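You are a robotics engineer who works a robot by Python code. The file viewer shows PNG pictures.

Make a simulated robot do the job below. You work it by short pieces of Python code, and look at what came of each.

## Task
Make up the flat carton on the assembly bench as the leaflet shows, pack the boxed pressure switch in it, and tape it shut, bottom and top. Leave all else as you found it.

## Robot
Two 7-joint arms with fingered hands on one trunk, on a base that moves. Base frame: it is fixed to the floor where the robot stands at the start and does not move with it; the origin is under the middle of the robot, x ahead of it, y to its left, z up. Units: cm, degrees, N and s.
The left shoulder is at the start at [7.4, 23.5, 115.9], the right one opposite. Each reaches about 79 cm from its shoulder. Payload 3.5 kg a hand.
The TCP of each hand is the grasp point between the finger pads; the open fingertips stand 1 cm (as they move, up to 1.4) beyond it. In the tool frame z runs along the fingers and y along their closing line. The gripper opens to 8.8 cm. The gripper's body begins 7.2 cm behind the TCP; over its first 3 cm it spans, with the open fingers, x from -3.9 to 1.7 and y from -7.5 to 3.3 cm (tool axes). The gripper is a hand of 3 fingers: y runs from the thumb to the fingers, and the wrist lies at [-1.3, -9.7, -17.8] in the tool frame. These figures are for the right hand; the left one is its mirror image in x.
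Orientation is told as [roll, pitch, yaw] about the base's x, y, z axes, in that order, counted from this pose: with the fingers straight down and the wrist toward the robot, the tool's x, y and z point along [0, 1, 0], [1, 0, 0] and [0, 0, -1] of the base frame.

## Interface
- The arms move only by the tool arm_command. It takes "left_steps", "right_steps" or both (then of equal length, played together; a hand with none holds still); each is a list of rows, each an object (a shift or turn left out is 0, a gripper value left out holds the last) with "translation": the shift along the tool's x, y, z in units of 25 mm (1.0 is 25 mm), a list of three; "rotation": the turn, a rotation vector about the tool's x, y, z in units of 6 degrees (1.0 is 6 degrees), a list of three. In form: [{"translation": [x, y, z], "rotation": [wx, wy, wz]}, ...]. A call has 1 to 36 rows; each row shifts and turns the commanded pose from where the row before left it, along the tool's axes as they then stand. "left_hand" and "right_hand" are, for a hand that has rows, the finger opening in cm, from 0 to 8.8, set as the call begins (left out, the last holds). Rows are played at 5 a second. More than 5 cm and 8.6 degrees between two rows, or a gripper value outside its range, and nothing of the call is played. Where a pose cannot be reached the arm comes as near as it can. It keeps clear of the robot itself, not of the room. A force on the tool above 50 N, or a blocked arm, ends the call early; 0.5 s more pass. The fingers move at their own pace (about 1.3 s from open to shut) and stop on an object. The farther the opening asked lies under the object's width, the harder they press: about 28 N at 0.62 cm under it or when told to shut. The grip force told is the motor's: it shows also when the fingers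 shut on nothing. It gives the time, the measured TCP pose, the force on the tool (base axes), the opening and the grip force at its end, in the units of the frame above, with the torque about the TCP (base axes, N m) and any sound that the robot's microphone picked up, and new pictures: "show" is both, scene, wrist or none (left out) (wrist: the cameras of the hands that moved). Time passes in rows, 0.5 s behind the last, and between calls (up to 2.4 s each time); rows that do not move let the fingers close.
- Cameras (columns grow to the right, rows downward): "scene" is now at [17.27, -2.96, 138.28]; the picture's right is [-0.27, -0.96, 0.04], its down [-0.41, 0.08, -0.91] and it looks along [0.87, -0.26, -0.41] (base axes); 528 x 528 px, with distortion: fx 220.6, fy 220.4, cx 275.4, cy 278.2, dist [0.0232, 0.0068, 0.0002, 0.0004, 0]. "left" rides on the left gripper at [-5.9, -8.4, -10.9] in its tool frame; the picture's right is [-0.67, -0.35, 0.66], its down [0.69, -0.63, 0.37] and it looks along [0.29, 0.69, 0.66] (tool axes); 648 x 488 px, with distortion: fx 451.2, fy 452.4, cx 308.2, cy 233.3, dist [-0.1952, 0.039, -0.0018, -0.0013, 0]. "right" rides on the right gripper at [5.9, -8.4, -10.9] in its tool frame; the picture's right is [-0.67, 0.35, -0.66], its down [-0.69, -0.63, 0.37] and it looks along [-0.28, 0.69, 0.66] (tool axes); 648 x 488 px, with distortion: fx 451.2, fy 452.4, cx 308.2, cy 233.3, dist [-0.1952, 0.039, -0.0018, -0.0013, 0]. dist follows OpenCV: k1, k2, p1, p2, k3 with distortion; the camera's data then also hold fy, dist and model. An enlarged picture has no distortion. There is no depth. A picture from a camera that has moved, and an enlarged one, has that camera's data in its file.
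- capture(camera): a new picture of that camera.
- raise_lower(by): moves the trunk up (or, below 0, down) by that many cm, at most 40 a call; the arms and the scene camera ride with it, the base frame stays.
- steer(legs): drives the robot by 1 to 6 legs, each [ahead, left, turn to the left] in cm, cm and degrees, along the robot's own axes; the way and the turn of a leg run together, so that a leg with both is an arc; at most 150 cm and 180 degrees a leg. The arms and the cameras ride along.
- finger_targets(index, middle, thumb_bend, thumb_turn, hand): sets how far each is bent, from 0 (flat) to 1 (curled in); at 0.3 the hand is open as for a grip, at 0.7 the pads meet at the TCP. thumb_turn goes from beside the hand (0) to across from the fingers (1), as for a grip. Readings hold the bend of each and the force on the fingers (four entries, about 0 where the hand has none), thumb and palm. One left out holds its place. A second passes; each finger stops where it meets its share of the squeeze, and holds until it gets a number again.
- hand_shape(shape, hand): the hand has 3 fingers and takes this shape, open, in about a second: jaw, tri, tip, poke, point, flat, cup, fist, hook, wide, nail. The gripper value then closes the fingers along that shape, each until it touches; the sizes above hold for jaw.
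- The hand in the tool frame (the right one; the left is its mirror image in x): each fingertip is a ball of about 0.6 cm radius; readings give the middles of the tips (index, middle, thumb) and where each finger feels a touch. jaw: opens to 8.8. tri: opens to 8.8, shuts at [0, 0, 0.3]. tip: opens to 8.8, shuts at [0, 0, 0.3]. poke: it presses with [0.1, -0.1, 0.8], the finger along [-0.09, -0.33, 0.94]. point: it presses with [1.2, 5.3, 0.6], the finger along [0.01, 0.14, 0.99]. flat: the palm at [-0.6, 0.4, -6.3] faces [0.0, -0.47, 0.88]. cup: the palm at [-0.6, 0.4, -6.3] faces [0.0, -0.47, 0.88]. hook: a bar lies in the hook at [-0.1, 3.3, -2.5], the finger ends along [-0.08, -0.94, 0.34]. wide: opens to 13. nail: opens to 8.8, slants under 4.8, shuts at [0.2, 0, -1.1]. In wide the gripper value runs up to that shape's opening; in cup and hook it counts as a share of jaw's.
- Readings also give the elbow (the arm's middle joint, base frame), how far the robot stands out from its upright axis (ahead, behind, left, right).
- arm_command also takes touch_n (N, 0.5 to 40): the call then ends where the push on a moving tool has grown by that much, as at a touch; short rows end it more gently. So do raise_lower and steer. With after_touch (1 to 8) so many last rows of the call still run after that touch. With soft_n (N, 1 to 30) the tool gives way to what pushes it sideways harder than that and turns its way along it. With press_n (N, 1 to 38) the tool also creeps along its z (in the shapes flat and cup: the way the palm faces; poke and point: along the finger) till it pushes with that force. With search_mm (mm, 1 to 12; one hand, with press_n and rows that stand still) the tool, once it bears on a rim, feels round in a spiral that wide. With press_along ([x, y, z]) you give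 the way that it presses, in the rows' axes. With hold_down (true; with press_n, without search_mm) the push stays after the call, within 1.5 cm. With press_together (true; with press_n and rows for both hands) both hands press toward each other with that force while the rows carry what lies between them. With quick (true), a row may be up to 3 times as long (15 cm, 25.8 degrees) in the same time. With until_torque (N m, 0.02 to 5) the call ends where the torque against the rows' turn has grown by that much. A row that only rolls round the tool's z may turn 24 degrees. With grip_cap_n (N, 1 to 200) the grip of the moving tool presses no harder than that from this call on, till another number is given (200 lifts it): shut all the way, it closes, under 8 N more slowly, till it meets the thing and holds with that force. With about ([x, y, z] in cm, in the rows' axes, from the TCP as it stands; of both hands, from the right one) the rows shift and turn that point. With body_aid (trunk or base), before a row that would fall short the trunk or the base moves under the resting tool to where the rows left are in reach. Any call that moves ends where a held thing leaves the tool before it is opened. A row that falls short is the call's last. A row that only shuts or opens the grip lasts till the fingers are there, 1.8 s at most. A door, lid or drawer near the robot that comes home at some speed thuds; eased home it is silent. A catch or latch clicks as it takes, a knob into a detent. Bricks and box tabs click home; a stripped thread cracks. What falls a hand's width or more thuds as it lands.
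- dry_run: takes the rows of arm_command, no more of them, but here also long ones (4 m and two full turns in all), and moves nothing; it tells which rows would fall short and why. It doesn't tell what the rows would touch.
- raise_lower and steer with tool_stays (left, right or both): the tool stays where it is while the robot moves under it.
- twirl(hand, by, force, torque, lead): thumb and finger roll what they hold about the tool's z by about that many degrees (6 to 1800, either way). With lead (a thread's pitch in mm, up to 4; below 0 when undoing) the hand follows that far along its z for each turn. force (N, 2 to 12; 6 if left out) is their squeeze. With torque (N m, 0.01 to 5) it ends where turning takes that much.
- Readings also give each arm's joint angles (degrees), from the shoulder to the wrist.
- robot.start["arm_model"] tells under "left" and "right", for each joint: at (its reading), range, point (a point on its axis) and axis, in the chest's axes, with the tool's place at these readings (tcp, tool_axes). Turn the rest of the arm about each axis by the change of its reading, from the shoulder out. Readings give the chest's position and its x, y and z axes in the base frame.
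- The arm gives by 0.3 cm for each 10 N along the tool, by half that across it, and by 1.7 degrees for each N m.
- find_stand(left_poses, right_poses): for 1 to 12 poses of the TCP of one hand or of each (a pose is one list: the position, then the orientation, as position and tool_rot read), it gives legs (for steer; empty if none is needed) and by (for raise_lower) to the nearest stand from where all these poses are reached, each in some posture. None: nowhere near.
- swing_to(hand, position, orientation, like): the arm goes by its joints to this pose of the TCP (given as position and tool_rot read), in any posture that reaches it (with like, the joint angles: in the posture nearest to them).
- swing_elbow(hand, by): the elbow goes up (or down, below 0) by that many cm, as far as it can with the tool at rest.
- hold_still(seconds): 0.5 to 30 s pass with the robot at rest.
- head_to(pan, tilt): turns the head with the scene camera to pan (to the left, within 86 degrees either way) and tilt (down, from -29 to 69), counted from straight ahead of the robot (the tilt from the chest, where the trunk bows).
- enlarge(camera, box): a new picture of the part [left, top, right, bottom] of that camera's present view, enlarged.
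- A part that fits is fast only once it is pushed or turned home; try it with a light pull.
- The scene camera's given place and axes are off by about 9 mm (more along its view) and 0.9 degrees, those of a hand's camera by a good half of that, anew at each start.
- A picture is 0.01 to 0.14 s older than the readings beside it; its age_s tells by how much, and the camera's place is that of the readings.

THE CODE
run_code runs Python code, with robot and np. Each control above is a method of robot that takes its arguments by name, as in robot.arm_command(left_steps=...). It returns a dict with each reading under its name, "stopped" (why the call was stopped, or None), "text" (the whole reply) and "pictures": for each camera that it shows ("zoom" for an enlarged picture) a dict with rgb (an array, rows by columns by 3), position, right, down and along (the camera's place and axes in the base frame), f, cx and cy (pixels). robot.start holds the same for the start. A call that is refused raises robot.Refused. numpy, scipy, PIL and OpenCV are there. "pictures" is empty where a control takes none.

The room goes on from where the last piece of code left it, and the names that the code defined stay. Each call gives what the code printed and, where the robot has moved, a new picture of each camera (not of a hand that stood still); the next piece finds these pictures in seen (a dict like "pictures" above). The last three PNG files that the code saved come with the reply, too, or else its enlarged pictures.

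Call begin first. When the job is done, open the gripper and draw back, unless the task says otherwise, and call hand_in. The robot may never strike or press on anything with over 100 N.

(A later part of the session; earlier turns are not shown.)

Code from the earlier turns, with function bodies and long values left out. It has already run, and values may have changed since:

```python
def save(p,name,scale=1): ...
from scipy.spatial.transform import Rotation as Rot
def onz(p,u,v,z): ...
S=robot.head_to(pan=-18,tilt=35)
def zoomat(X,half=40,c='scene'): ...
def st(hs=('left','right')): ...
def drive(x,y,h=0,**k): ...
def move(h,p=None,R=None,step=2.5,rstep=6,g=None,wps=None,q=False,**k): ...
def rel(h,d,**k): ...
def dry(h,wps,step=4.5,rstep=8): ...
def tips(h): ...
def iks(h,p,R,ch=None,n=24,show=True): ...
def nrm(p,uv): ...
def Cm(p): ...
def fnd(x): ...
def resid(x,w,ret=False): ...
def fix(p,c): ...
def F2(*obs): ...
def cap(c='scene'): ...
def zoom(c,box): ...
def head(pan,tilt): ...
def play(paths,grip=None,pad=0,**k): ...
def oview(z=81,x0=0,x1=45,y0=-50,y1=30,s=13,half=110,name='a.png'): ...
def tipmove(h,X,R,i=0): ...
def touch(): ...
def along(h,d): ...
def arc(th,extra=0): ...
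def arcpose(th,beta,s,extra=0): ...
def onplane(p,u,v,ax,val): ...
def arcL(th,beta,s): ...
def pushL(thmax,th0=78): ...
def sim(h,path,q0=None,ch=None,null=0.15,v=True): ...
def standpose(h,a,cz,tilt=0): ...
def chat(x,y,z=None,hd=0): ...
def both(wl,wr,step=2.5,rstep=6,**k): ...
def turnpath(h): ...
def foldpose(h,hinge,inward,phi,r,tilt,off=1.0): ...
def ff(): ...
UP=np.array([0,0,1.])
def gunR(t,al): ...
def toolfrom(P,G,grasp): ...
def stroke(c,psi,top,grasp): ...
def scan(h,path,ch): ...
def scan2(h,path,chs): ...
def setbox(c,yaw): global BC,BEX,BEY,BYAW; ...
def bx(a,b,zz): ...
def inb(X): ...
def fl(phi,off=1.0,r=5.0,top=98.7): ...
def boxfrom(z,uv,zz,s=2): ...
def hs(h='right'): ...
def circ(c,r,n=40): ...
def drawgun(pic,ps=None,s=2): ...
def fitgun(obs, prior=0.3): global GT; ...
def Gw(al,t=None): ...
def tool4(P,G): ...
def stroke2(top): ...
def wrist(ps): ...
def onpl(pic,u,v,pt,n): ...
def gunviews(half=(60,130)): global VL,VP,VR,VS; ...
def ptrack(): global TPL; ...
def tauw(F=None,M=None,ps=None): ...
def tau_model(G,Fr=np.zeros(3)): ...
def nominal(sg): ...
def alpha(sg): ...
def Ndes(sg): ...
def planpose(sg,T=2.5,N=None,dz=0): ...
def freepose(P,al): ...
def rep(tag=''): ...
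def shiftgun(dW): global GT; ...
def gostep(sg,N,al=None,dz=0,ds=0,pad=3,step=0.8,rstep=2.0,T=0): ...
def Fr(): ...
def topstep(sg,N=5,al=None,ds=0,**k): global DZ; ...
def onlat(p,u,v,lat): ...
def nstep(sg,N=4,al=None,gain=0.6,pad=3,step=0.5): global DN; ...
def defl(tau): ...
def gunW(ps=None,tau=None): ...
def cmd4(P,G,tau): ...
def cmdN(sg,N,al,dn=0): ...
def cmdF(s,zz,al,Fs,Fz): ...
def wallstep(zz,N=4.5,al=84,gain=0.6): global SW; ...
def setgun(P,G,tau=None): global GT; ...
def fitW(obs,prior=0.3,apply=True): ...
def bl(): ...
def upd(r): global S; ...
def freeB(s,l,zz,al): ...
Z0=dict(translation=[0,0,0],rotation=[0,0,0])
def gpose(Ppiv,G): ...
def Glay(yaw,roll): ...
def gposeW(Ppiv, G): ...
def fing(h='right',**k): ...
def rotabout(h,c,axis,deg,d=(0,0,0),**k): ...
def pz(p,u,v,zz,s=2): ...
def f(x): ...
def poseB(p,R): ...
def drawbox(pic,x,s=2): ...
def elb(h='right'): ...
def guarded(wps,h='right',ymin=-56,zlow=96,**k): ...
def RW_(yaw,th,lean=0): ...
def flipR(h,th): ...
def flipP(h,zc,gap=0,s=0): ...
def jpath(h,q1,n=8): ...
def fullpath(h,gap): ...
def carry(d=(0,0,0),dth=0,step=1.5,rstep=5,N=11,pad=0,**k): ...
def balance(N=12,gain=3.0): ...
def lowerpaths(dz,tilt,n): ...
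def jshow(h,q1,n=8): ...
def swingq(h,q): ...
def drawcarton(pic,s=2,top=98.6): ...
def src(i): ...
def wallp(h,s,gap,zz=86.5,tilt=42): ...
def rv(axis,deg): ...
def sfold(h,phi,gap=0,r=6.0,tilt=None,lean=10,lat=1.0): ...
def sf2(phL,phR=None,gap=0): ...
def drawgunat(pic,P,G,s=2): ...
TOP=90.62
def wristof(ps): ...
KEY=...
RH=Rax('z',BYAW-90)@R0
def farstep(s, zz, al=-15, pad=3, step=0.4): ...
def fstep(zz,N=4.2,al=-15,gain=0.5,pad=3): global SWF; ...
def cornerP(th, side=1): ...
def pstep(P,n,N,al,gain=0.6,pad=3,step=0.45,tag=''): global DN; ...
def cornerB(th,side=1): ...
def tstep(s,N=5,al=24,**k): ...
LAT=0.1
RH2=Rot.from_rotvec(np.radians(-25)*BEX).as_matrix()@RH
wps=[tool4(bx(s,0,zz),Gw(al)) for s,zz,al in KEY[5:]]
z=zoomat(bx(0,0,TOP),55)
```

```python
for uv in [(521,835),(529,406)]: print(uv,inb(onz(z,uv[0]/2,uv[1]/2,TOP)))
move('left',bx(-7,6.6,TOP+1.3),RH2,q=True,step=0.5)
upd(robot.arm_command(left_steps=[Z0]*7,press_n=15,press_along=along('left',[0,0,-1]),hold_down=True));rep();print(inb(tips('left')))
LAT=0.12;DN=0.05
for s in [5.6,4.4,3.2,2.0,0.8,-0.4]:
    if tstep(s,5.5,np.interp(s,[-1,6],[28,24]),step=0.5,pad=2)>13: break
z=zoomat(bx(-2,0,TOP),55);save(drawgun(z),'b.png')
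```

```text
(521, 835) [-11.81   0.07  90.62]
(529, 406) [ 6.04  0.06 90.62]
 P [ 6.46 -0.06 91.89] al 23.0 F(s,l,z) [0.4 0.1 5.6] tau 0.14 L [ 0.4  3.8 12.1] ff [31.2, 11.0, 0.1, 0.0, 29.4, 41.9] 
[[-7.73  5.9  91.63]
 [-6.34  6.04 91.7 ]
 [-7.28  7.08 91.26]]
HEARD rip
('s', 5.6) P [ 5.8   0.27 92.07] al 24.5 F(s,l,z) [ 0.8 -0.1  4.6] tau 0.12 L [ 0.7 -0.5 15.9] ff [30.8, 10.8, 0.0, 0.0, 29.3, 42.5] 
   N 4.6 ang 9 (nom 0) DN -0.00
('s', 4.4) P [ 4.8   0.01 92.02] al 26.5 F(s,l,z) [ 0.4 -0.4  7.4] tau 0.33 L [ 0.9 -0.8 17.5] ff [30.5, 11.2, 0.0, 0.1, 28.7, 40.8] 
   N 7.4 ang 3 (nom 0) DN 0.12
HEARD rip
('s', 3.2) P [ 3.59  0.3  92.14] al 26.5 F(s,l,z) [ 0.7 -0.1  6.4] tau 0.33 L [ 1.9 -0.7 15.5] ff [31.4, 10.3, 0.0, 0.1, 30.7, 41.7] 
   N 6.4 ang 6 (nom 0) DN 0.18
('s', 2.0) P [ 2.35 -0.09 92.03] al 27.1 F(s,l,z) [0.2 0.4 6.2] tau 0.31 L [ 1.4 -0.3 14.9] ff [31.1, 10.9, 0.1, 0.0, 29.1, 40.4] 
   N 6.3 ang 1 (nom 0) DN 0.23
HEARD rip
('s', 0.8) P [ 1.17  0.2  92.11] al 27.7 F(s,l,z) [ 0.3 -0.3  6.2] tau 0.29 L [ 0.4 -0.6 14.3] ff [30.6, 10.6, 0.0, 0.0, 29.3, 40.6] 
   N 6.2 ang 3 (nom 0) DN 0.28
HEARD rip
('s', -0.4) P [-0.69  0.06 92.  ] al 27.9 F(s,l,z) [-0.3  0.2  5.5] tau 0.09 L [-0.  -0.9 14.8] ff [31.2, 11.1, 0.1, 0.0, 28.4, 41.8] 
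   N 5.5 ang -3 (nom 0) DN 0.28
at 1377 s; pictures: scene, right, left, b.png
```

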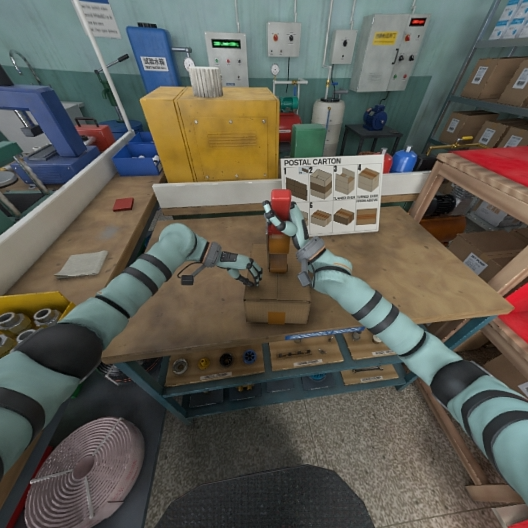

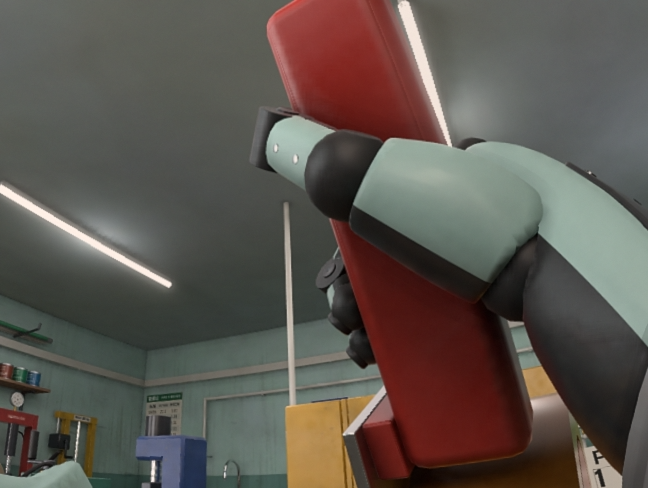

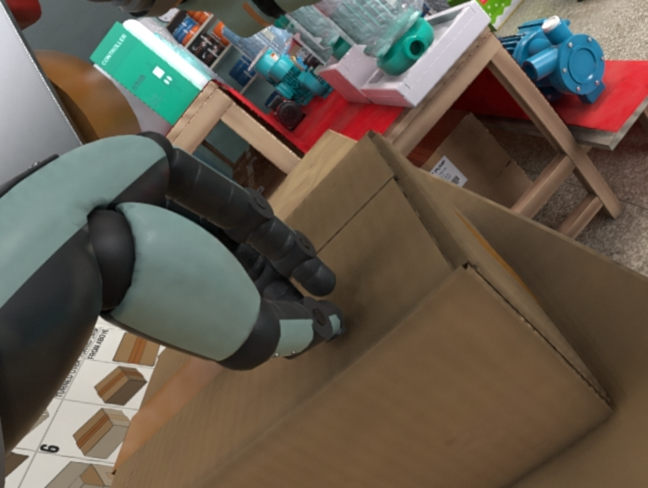

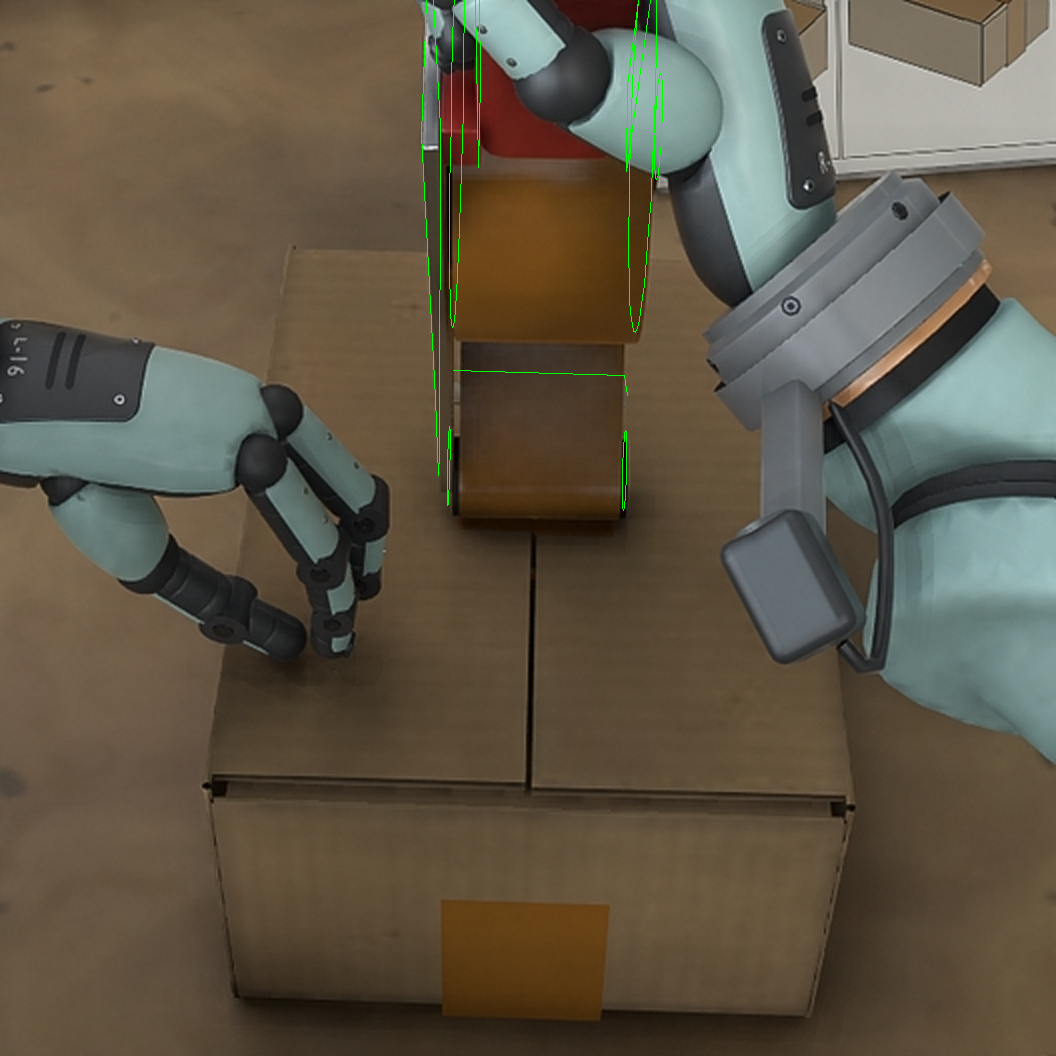

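```python
DN=0.25
for s in [-1.6,-2.8,-4.0,-5.2,-6.4,-7.6,-8.8,-10.0]:
    if tstep(s,5.0,np.interp(s,[-11,-3,0],[52,32,28]),step=0.6,pad=2)>13: break
z=zoomat(bx(-7,0,TOP),55);save(drawgun(z),'b.png')
save(drawgun(cap('left')),'c.png')
```

```text
('s', -1.6) P [-1.39  0.31 92.16] al 30.2 F(s,l,z) [ 0.  -0.2  4.2] tau 0.17 L [-0.9 -0.6 15.1] ff [30.5, 10.5, 0.0, 0.1, 29.1, 42.0] 
   N 4.2 ang 0 (nom 0) DN 0.19
HEARD rip
('s', -2.8) P [-2.56  0.18 92.01] al 32.1 F(s,l,z) [0.5 0.2 5.6] tau 0.26 L [-1.  -0.1 15.6] ff [29.5, 10.5, 0.1, 0.0, 28.7, 40.3] 
   N 5.6 ang 5 (nom 0) DN 0.24
HEARD rip
('s', -4.0) P [-4.07 -0.07 92.01] al 34.5 F(s,l,z) [ 0.4 -0.2  5.2] tau 0.20 L [-1.3 -0.9 15.1] ff [29.6, 10.4, 0.0, 0.0, 28.4, 40.7] 
   N 5.2 ang 4 (nom 0) DN 0.27
('s', -5.2) P [-5.13  0.29 92.02] al 37.5 F(s,l,z) [ 0.1 -0.2  5.2] tau 0.20 L [-0.4 -1.4 14.4] ff [31.3, 10.4, 0.1, 0.0, 30.9, 42.1] 
   N 5.2 ang 1 (nom 0) DN 0.29
HEARD rip
('s', -6.4) P [-6.57  0.1  92.19] al 40.2 F(s,l,z) [ 0.1 -0.1  4.6] tau 0.21 L [-0.9 -0.3 15. ] ff [31.4, 10.7, 0.0, 0.0, 30.6, 42.1] 
   N 4.6 ang 1 (nom 0) DN 0.24
('s', -7.6) P [-7.57  0.15 92.19] al 43.7 F(s,l,z) [0.7 0.  4.8] tau 0.36 L [ 0.6 -0.7 14.6] ff [30.3, 10.5, 0.1, 0.0, 29.9, 40.3] 
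   N 4.9 ang 8 (nom 0) DN 0.22
HEARD rip
('s', -8.8) P [-8.99  0.14 92.11] al 46.8 F(s,l,z) [ 0.8 -0.1  4.9] tau 0.39 L [ 0.9 -0.6 14.2] ff [28.8, 10.5, 0.1, 0.0, 28.1, 39.3] 
   N 5.0 ang 9 (nom 0) DN 0.22
('s', -10.0) P [-9.75  0.14 91.95] al 49.6 F(s,l,z) [0.6 0.1 5.2] tau 0.42 L [ 1.3 -1.4 13.6] ff [28.1, 10.1, 0.1, 0.0, 28.2, 38.6] 
   N 5.2 ang 7 (nom 0) DN 0.25
at 1390 s; pictures: scene, right, b.png, c.png
```

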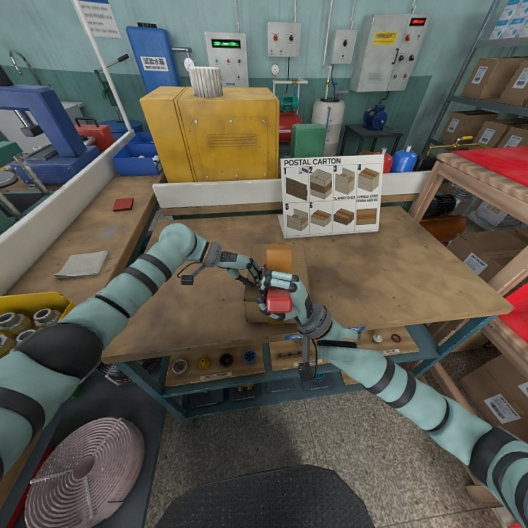

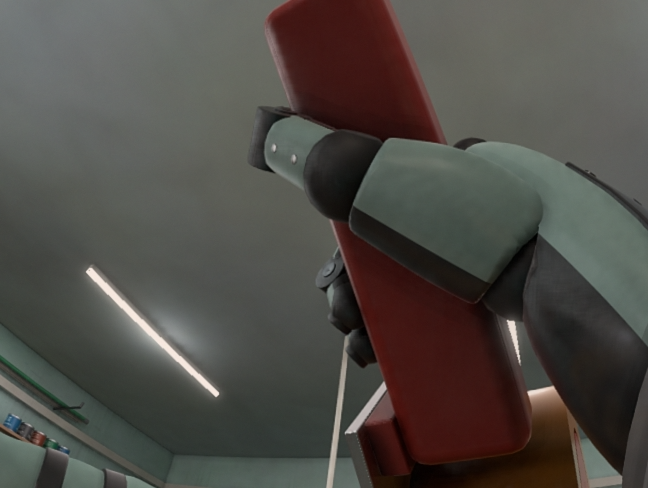

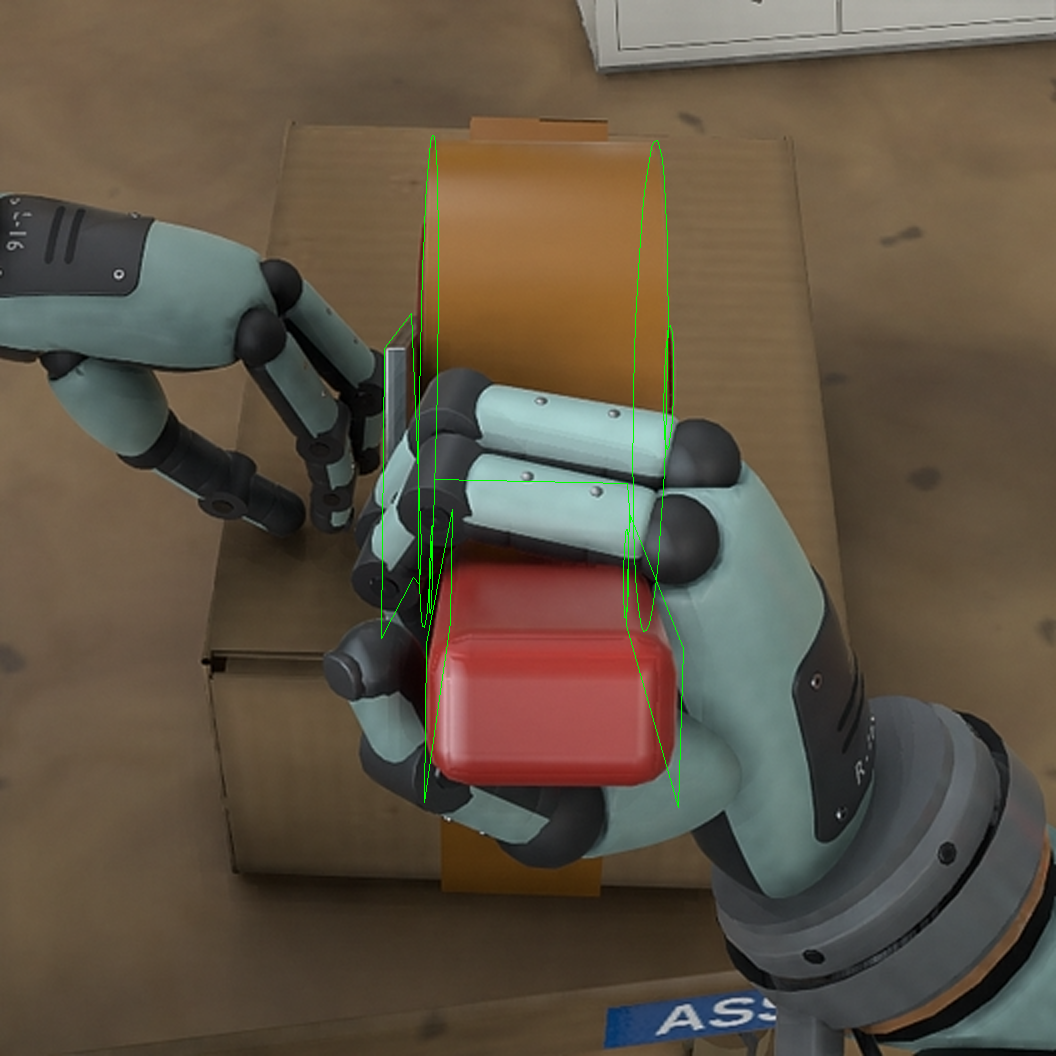

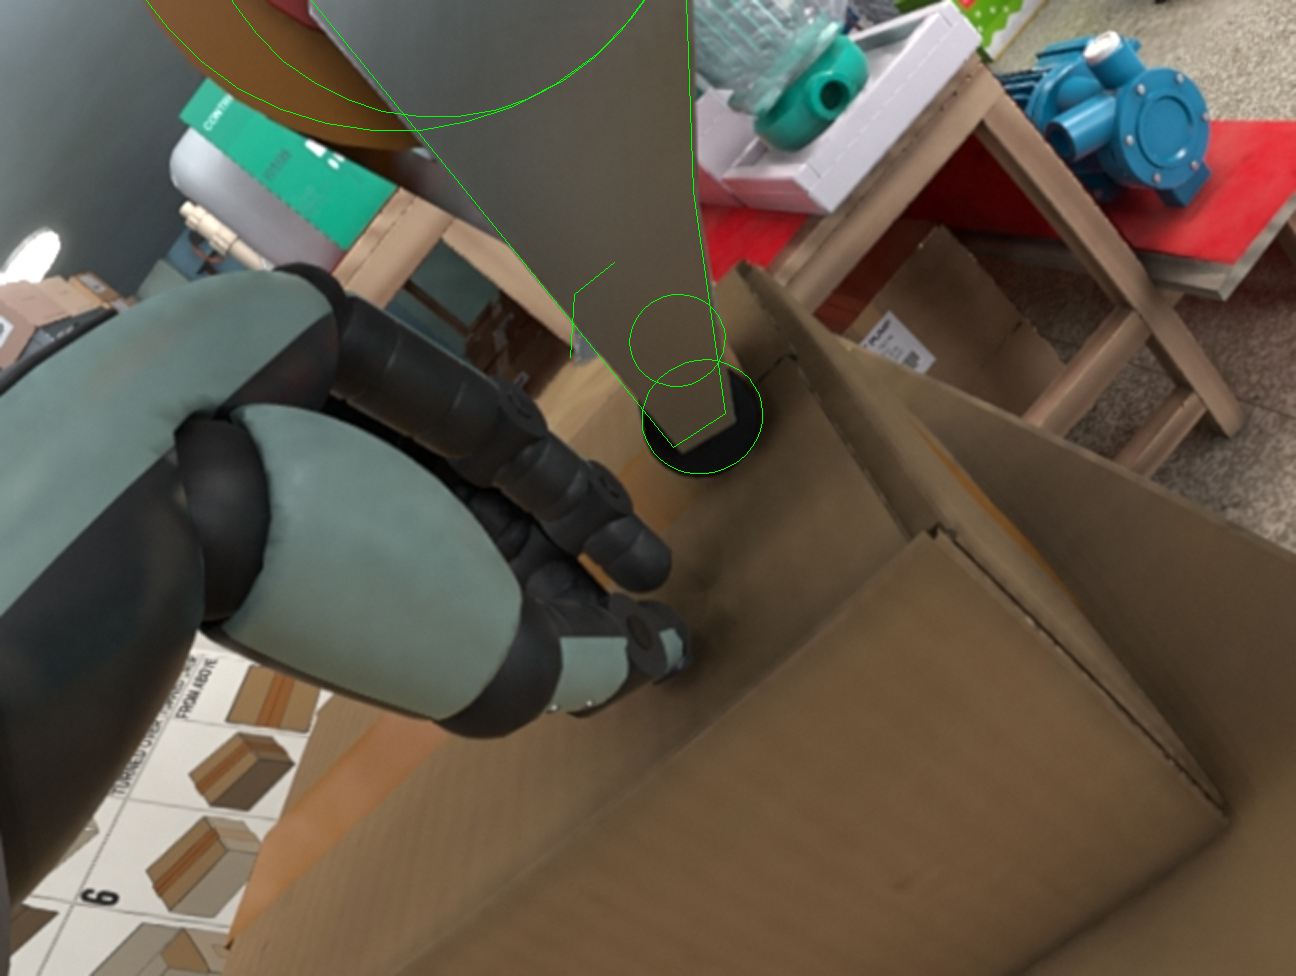

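```python
shiftgun(-0.15*UP);DN=0.08
for s,N,al in [(-10.7,5,57),(-11.1,4.5,65),(-11.3,3.8,73),(-11.4,3.5,81)]:
    if tstep(s,N,al,step=0.7,pad=2)>9: break
save(drawgun(cap('left')),'c.png')
z=zoomat(bx(-14,0,TOP),55);save(drawgun(z),'b.png')
```

```text
HEARD rip
('s', -10.7) P [-10.76   0.11  91.79] al 56.7 F(s,l,z) [-0.4  0.2  4.5] tau 0.39 L [-0.1 -0.9 15.2] ff [28.1, 10.1, 0.1, 0.0, 28.9, 39.4] 
   N 4.5 ang -6 (nom 0) DN -0.03
('s', -11.1) P [-11.28   0.02  91.77] al 64.6 F(s,l,z) [-0.3  0.4  4.6] tau 0.37 L [-0.2 -0.3 15.5] ff [28.0, 10.4, 0.0, 0.1, 28.4, 39.1] 
   N 4.6 ang -4 (nom 0) DN -0.00
('s', -11.3) P [-11.11   0.01  91.78] al 73.2 F(s,l,z) [ 0.2 -0.3  3.9] tau 0.36 L [-0.7 -0.7 15. ] ff [28.2, 10.9, 0.0, 0.0, 28.6, 40.0] 
   N 3.9 ang 4 (nom 0) DN 0.02
('s', -11.4) P [-11.45   0.22  92.01] al 81.4 F(s,l,z) [ 0.3 -0.1  3.8] tau 0.39 L [-0.7 -1.  15.1] ff [29.4, 10.4, 0.0, 0.0, 30.6, 41.2] 
   N 3.8 ang 4 (nom 0) DN 0.13
at 1396 s; pictures: scene, right, c.png, b.png
```

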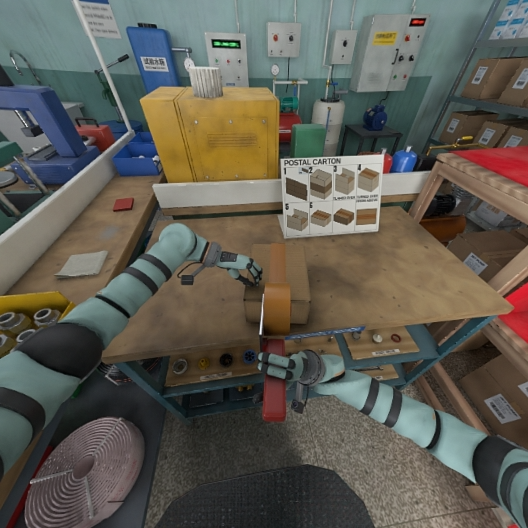

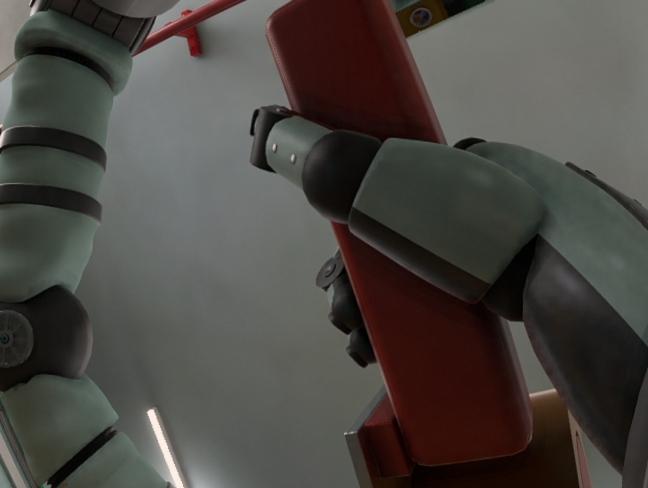

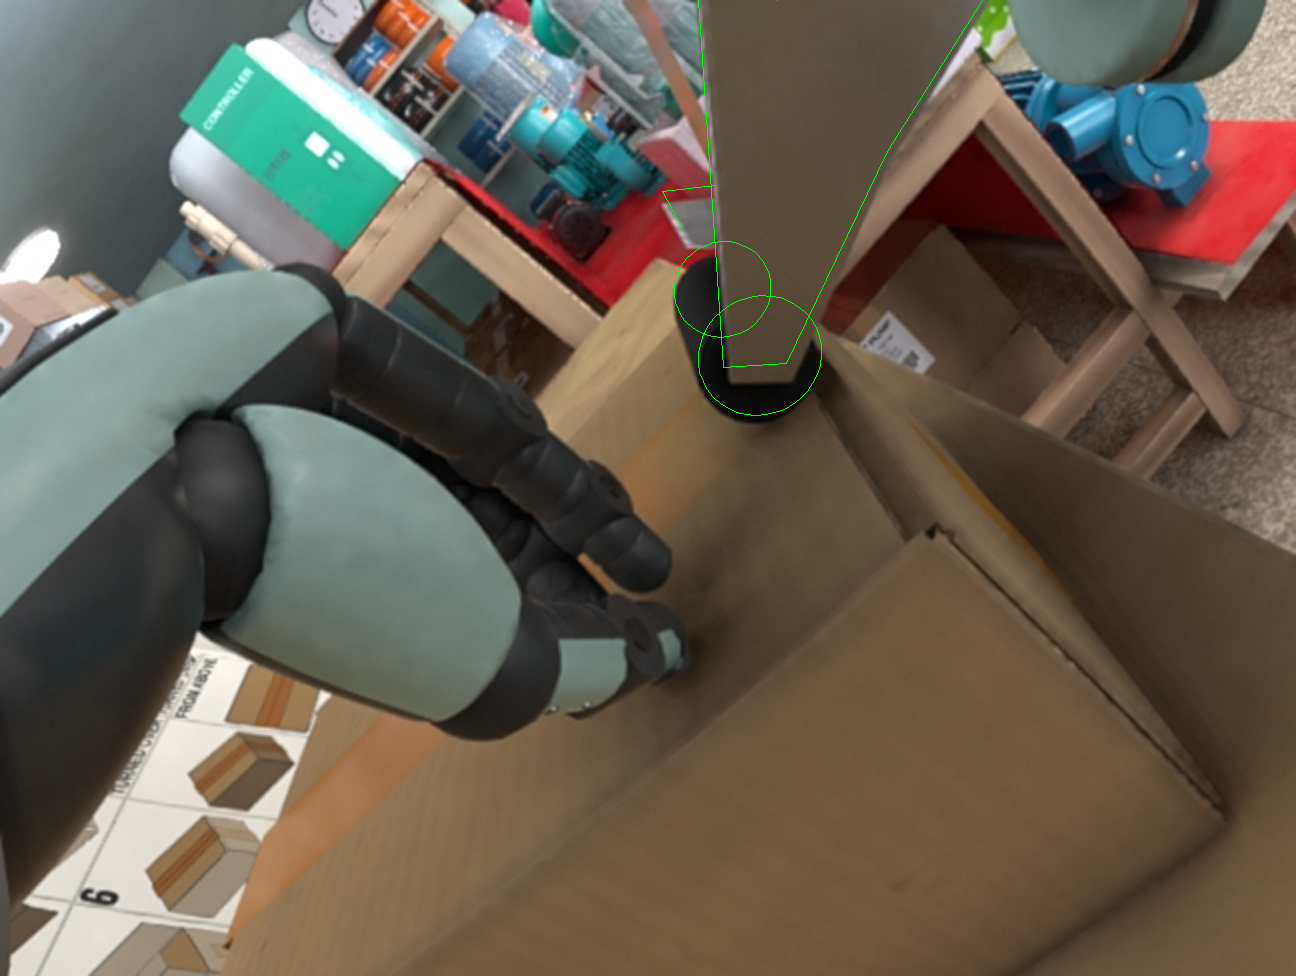

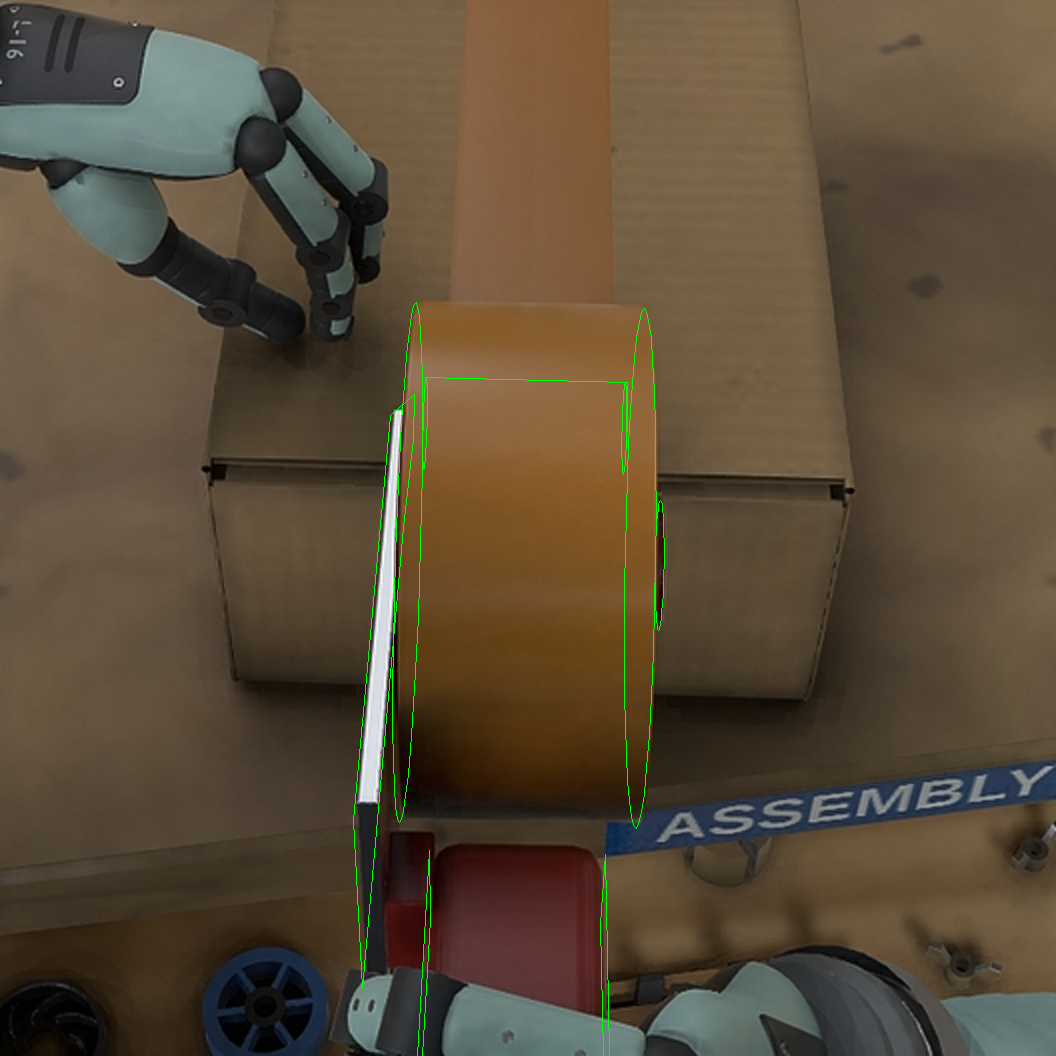

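```python
shiftgun(-0.2*UP+0.1*BEX);DN=0.0;LAT=0.1
for th,al in [(12,84),(28,85),(44,86)]:
    if pstep(*cornerB(th,-1),3.5,al,tag=th,gain=0.4,pad=2)>9: break
save(drawgun(cap('left')),'c.png')
```

```text
12 P [-11.81   0.04  91.93] al 83.7 F(s,l,z) [-0.   0.5  3.5] tau 0.29 L [-0.6 -0.4 14.8] ff [28.7, 10.1, 0.0, 0.0, 29.3, 40.1] 
   N 3.5 ang -1 (nom -12) DN -0.01
28 P [-11.89   0.25  91.79] al 85.9 F(s,l,z) [-0.2  0.1  3.6] tau 0.29 L [-0.8 -0.1 14.9] ff [28.6, 10.7, 0.0, 0.0, 28.6, 40.2] 
   N 3.6 ang -3 (nom -28) DN 0.00
44 P [-12.25   0.18  91.77] al 86.8 F(s,l,z) [-1.2 -0.1  3.3] tau 0.24 L [-0.6 -0.3 14.9] ff [29.7, 10.7, 0.0, 0.1, 29.3, 40.4] 
   N 3.5 ang -20 (nom -44) DN 0.01
at 1399 s; pictures: scene, right, c.png
```

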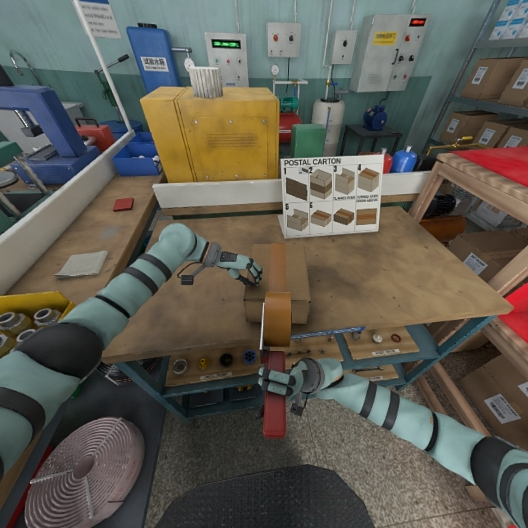

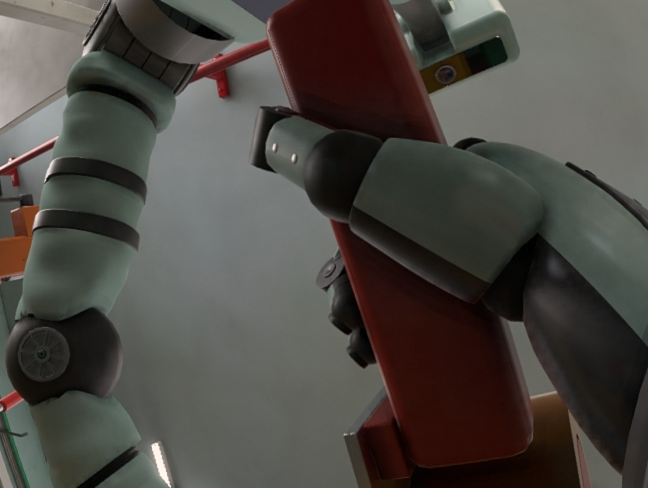

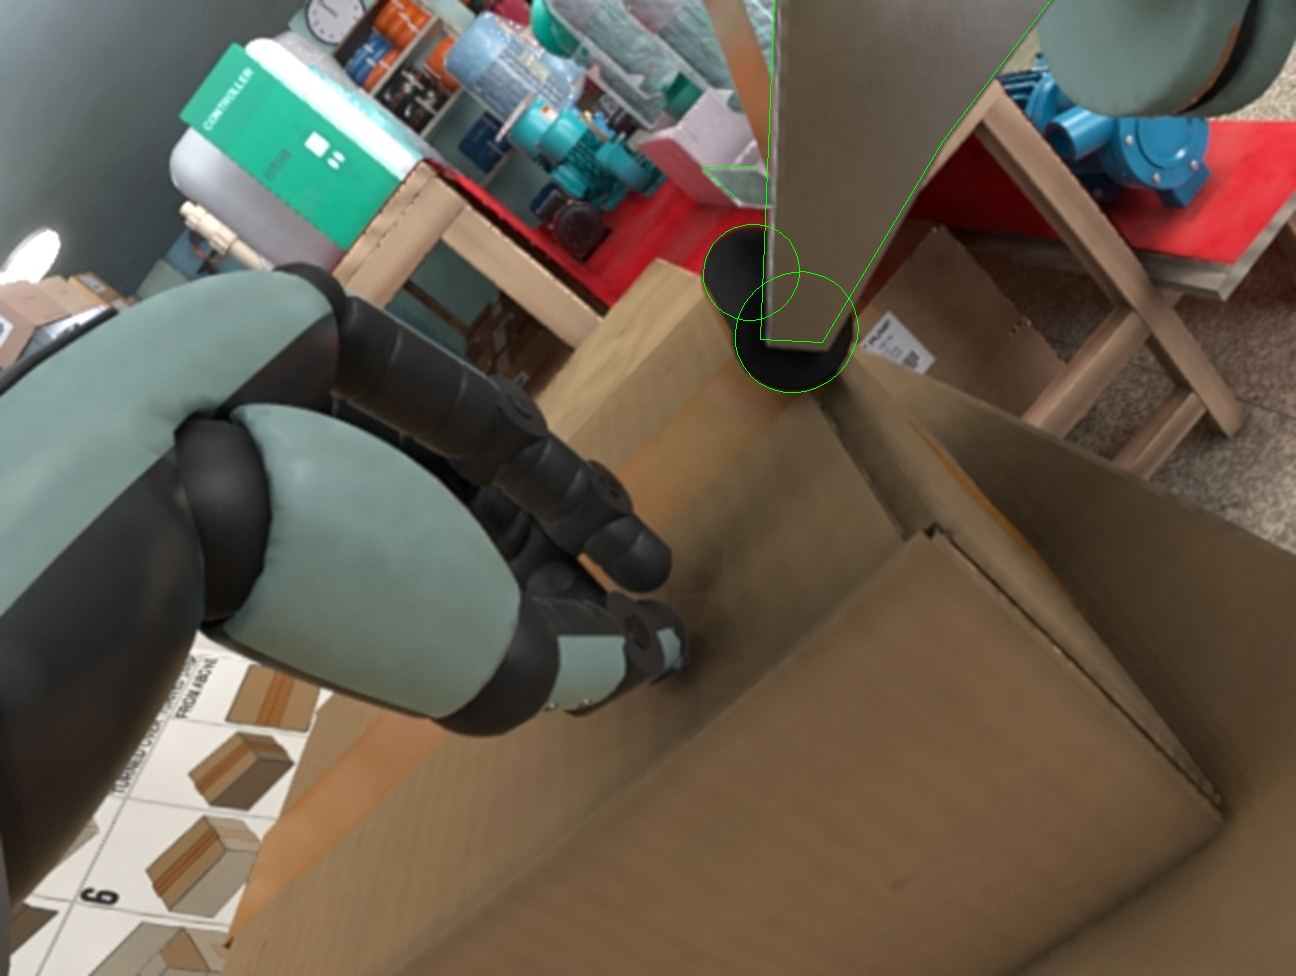

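```python
def nearP(th):
    a=np.radians(th);c=(12.36,TOP-0.42) if th>42 else (11.84,TOP)
    n=-np.sin(a)*BEX+np.cos(a)*UP
    return bx(-c[0],LAT,c[1])+1.2*n,n
DN=0
for th,al in [(38,87),(48,88),(62,89),(76,90)]:
    if pstep(*nearP(th),3.3,al,tag=th,gain=0.4,pad=2)>7: break
save(drawgun(cap('left')),'c.png')
z=zoomat(bx(-17,0,TOP),55);save(drawgun(z),'b.png')
```

```text
38 P [-12.8   -0.08  91.46] al 86.7 F(s,l,z) [-3.2 -0.2  3.1] tau 0.04 L [ 0.2 -0.5 14.9] ff [29.8, 11.1, 0.1, 0.0, 29.2, 42.6] 
   N 4.4 ang -46 (nom -38) DN 0.13
48 P [-13.35  -0.07  91.15] al 88.4 F(s,l,z) [-2.7 -0.1  2.7] tau 0.05 L [-0.2 -1.4 15. ] ff [31.8, 11.3, 0.0, 0.1, 31.0, 44.6] 
   N 3.9 ang -45 (nom -48) DN 0.18
HEARD rip
62 P [-13.57   0.38  89.84] al 86.2 F(s,l,z) [-0.1  0.   0.5] tau -0.41 L [-0.3 -1.4 15.3] ff [32.5, 9.5, 0.1, 0.1, 31.6, 45.1] 
   N 0.5 ang -13 (nom -62) DN 0.05
76 P [-13.48   0.04  90.49] al 89.8 F(s,l,z) [-0.3  0.1  0.4] tau -0.43 L [ 0.1  0.6 14.3] ff [32.5, 9.9, 0.0, 0.1, 31.1, 44.5] 
   N 0.5 ang -33 (nom -76) DN -0.01
at 1404 s; pictures: scene, right, c.png, b.png
```

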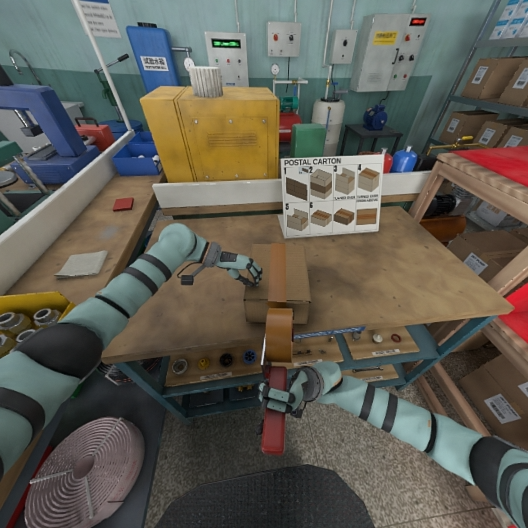

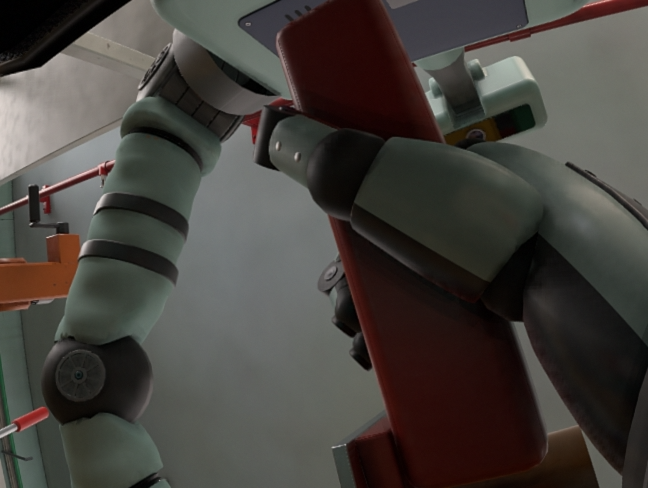

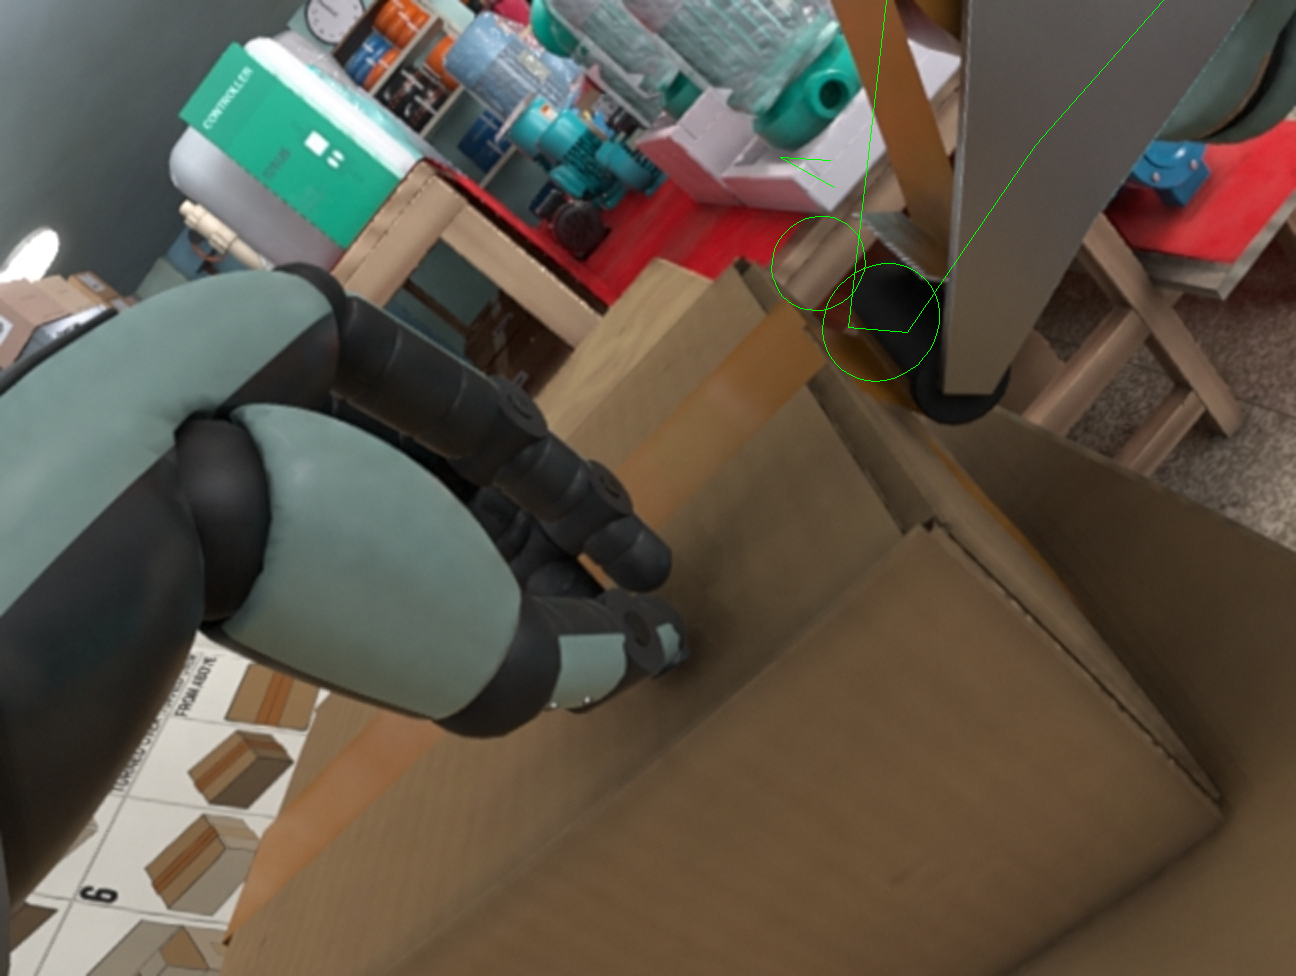

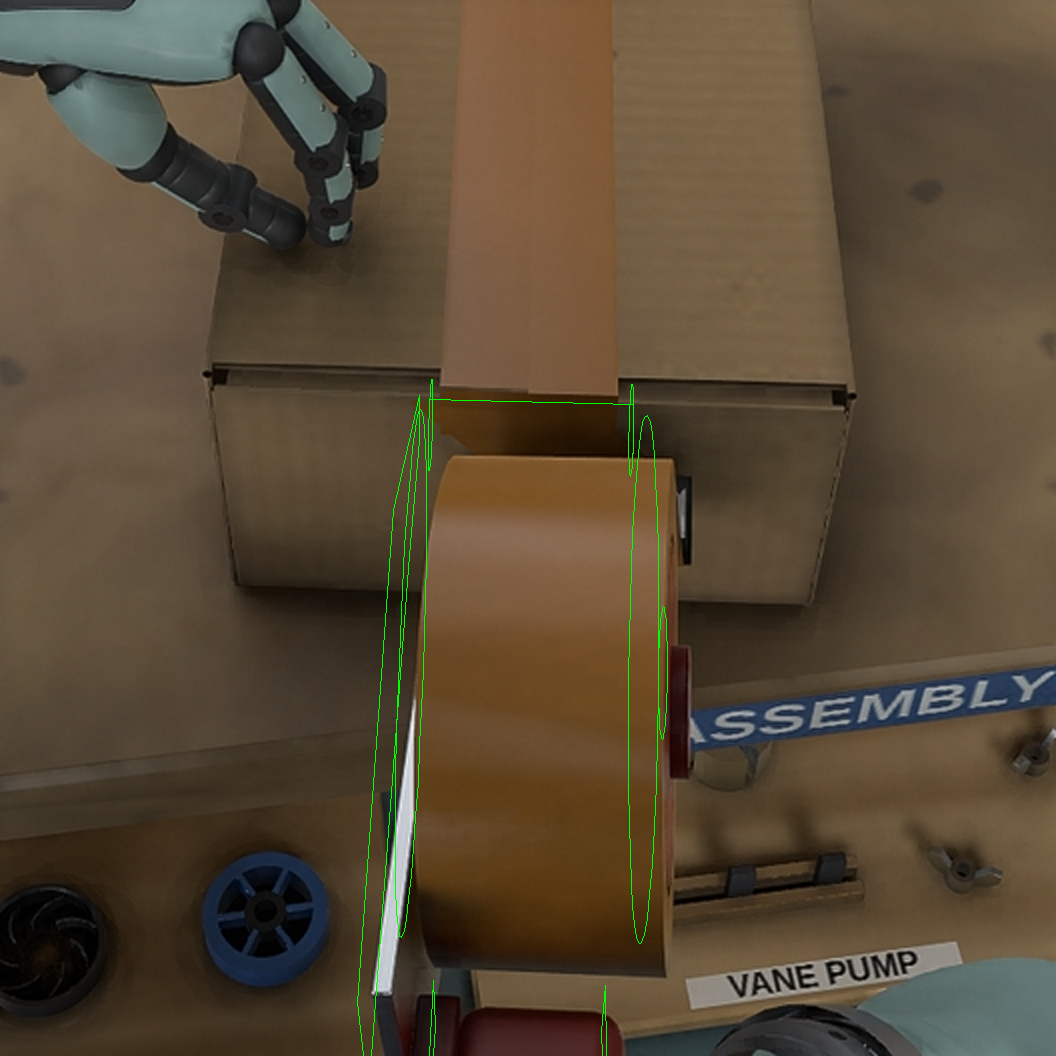

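```python
VL=zoomat(bx(-14.8,1,TOP-2.0),110,'left');VS=z;VR=cap('right');VS2=zoomat(bx(-26,0,TOP),62)
save(VL,'a.png',2);save(VS2,'b.png',2)
```

```text
at 1404 s; pictures: a.png, b.png
```

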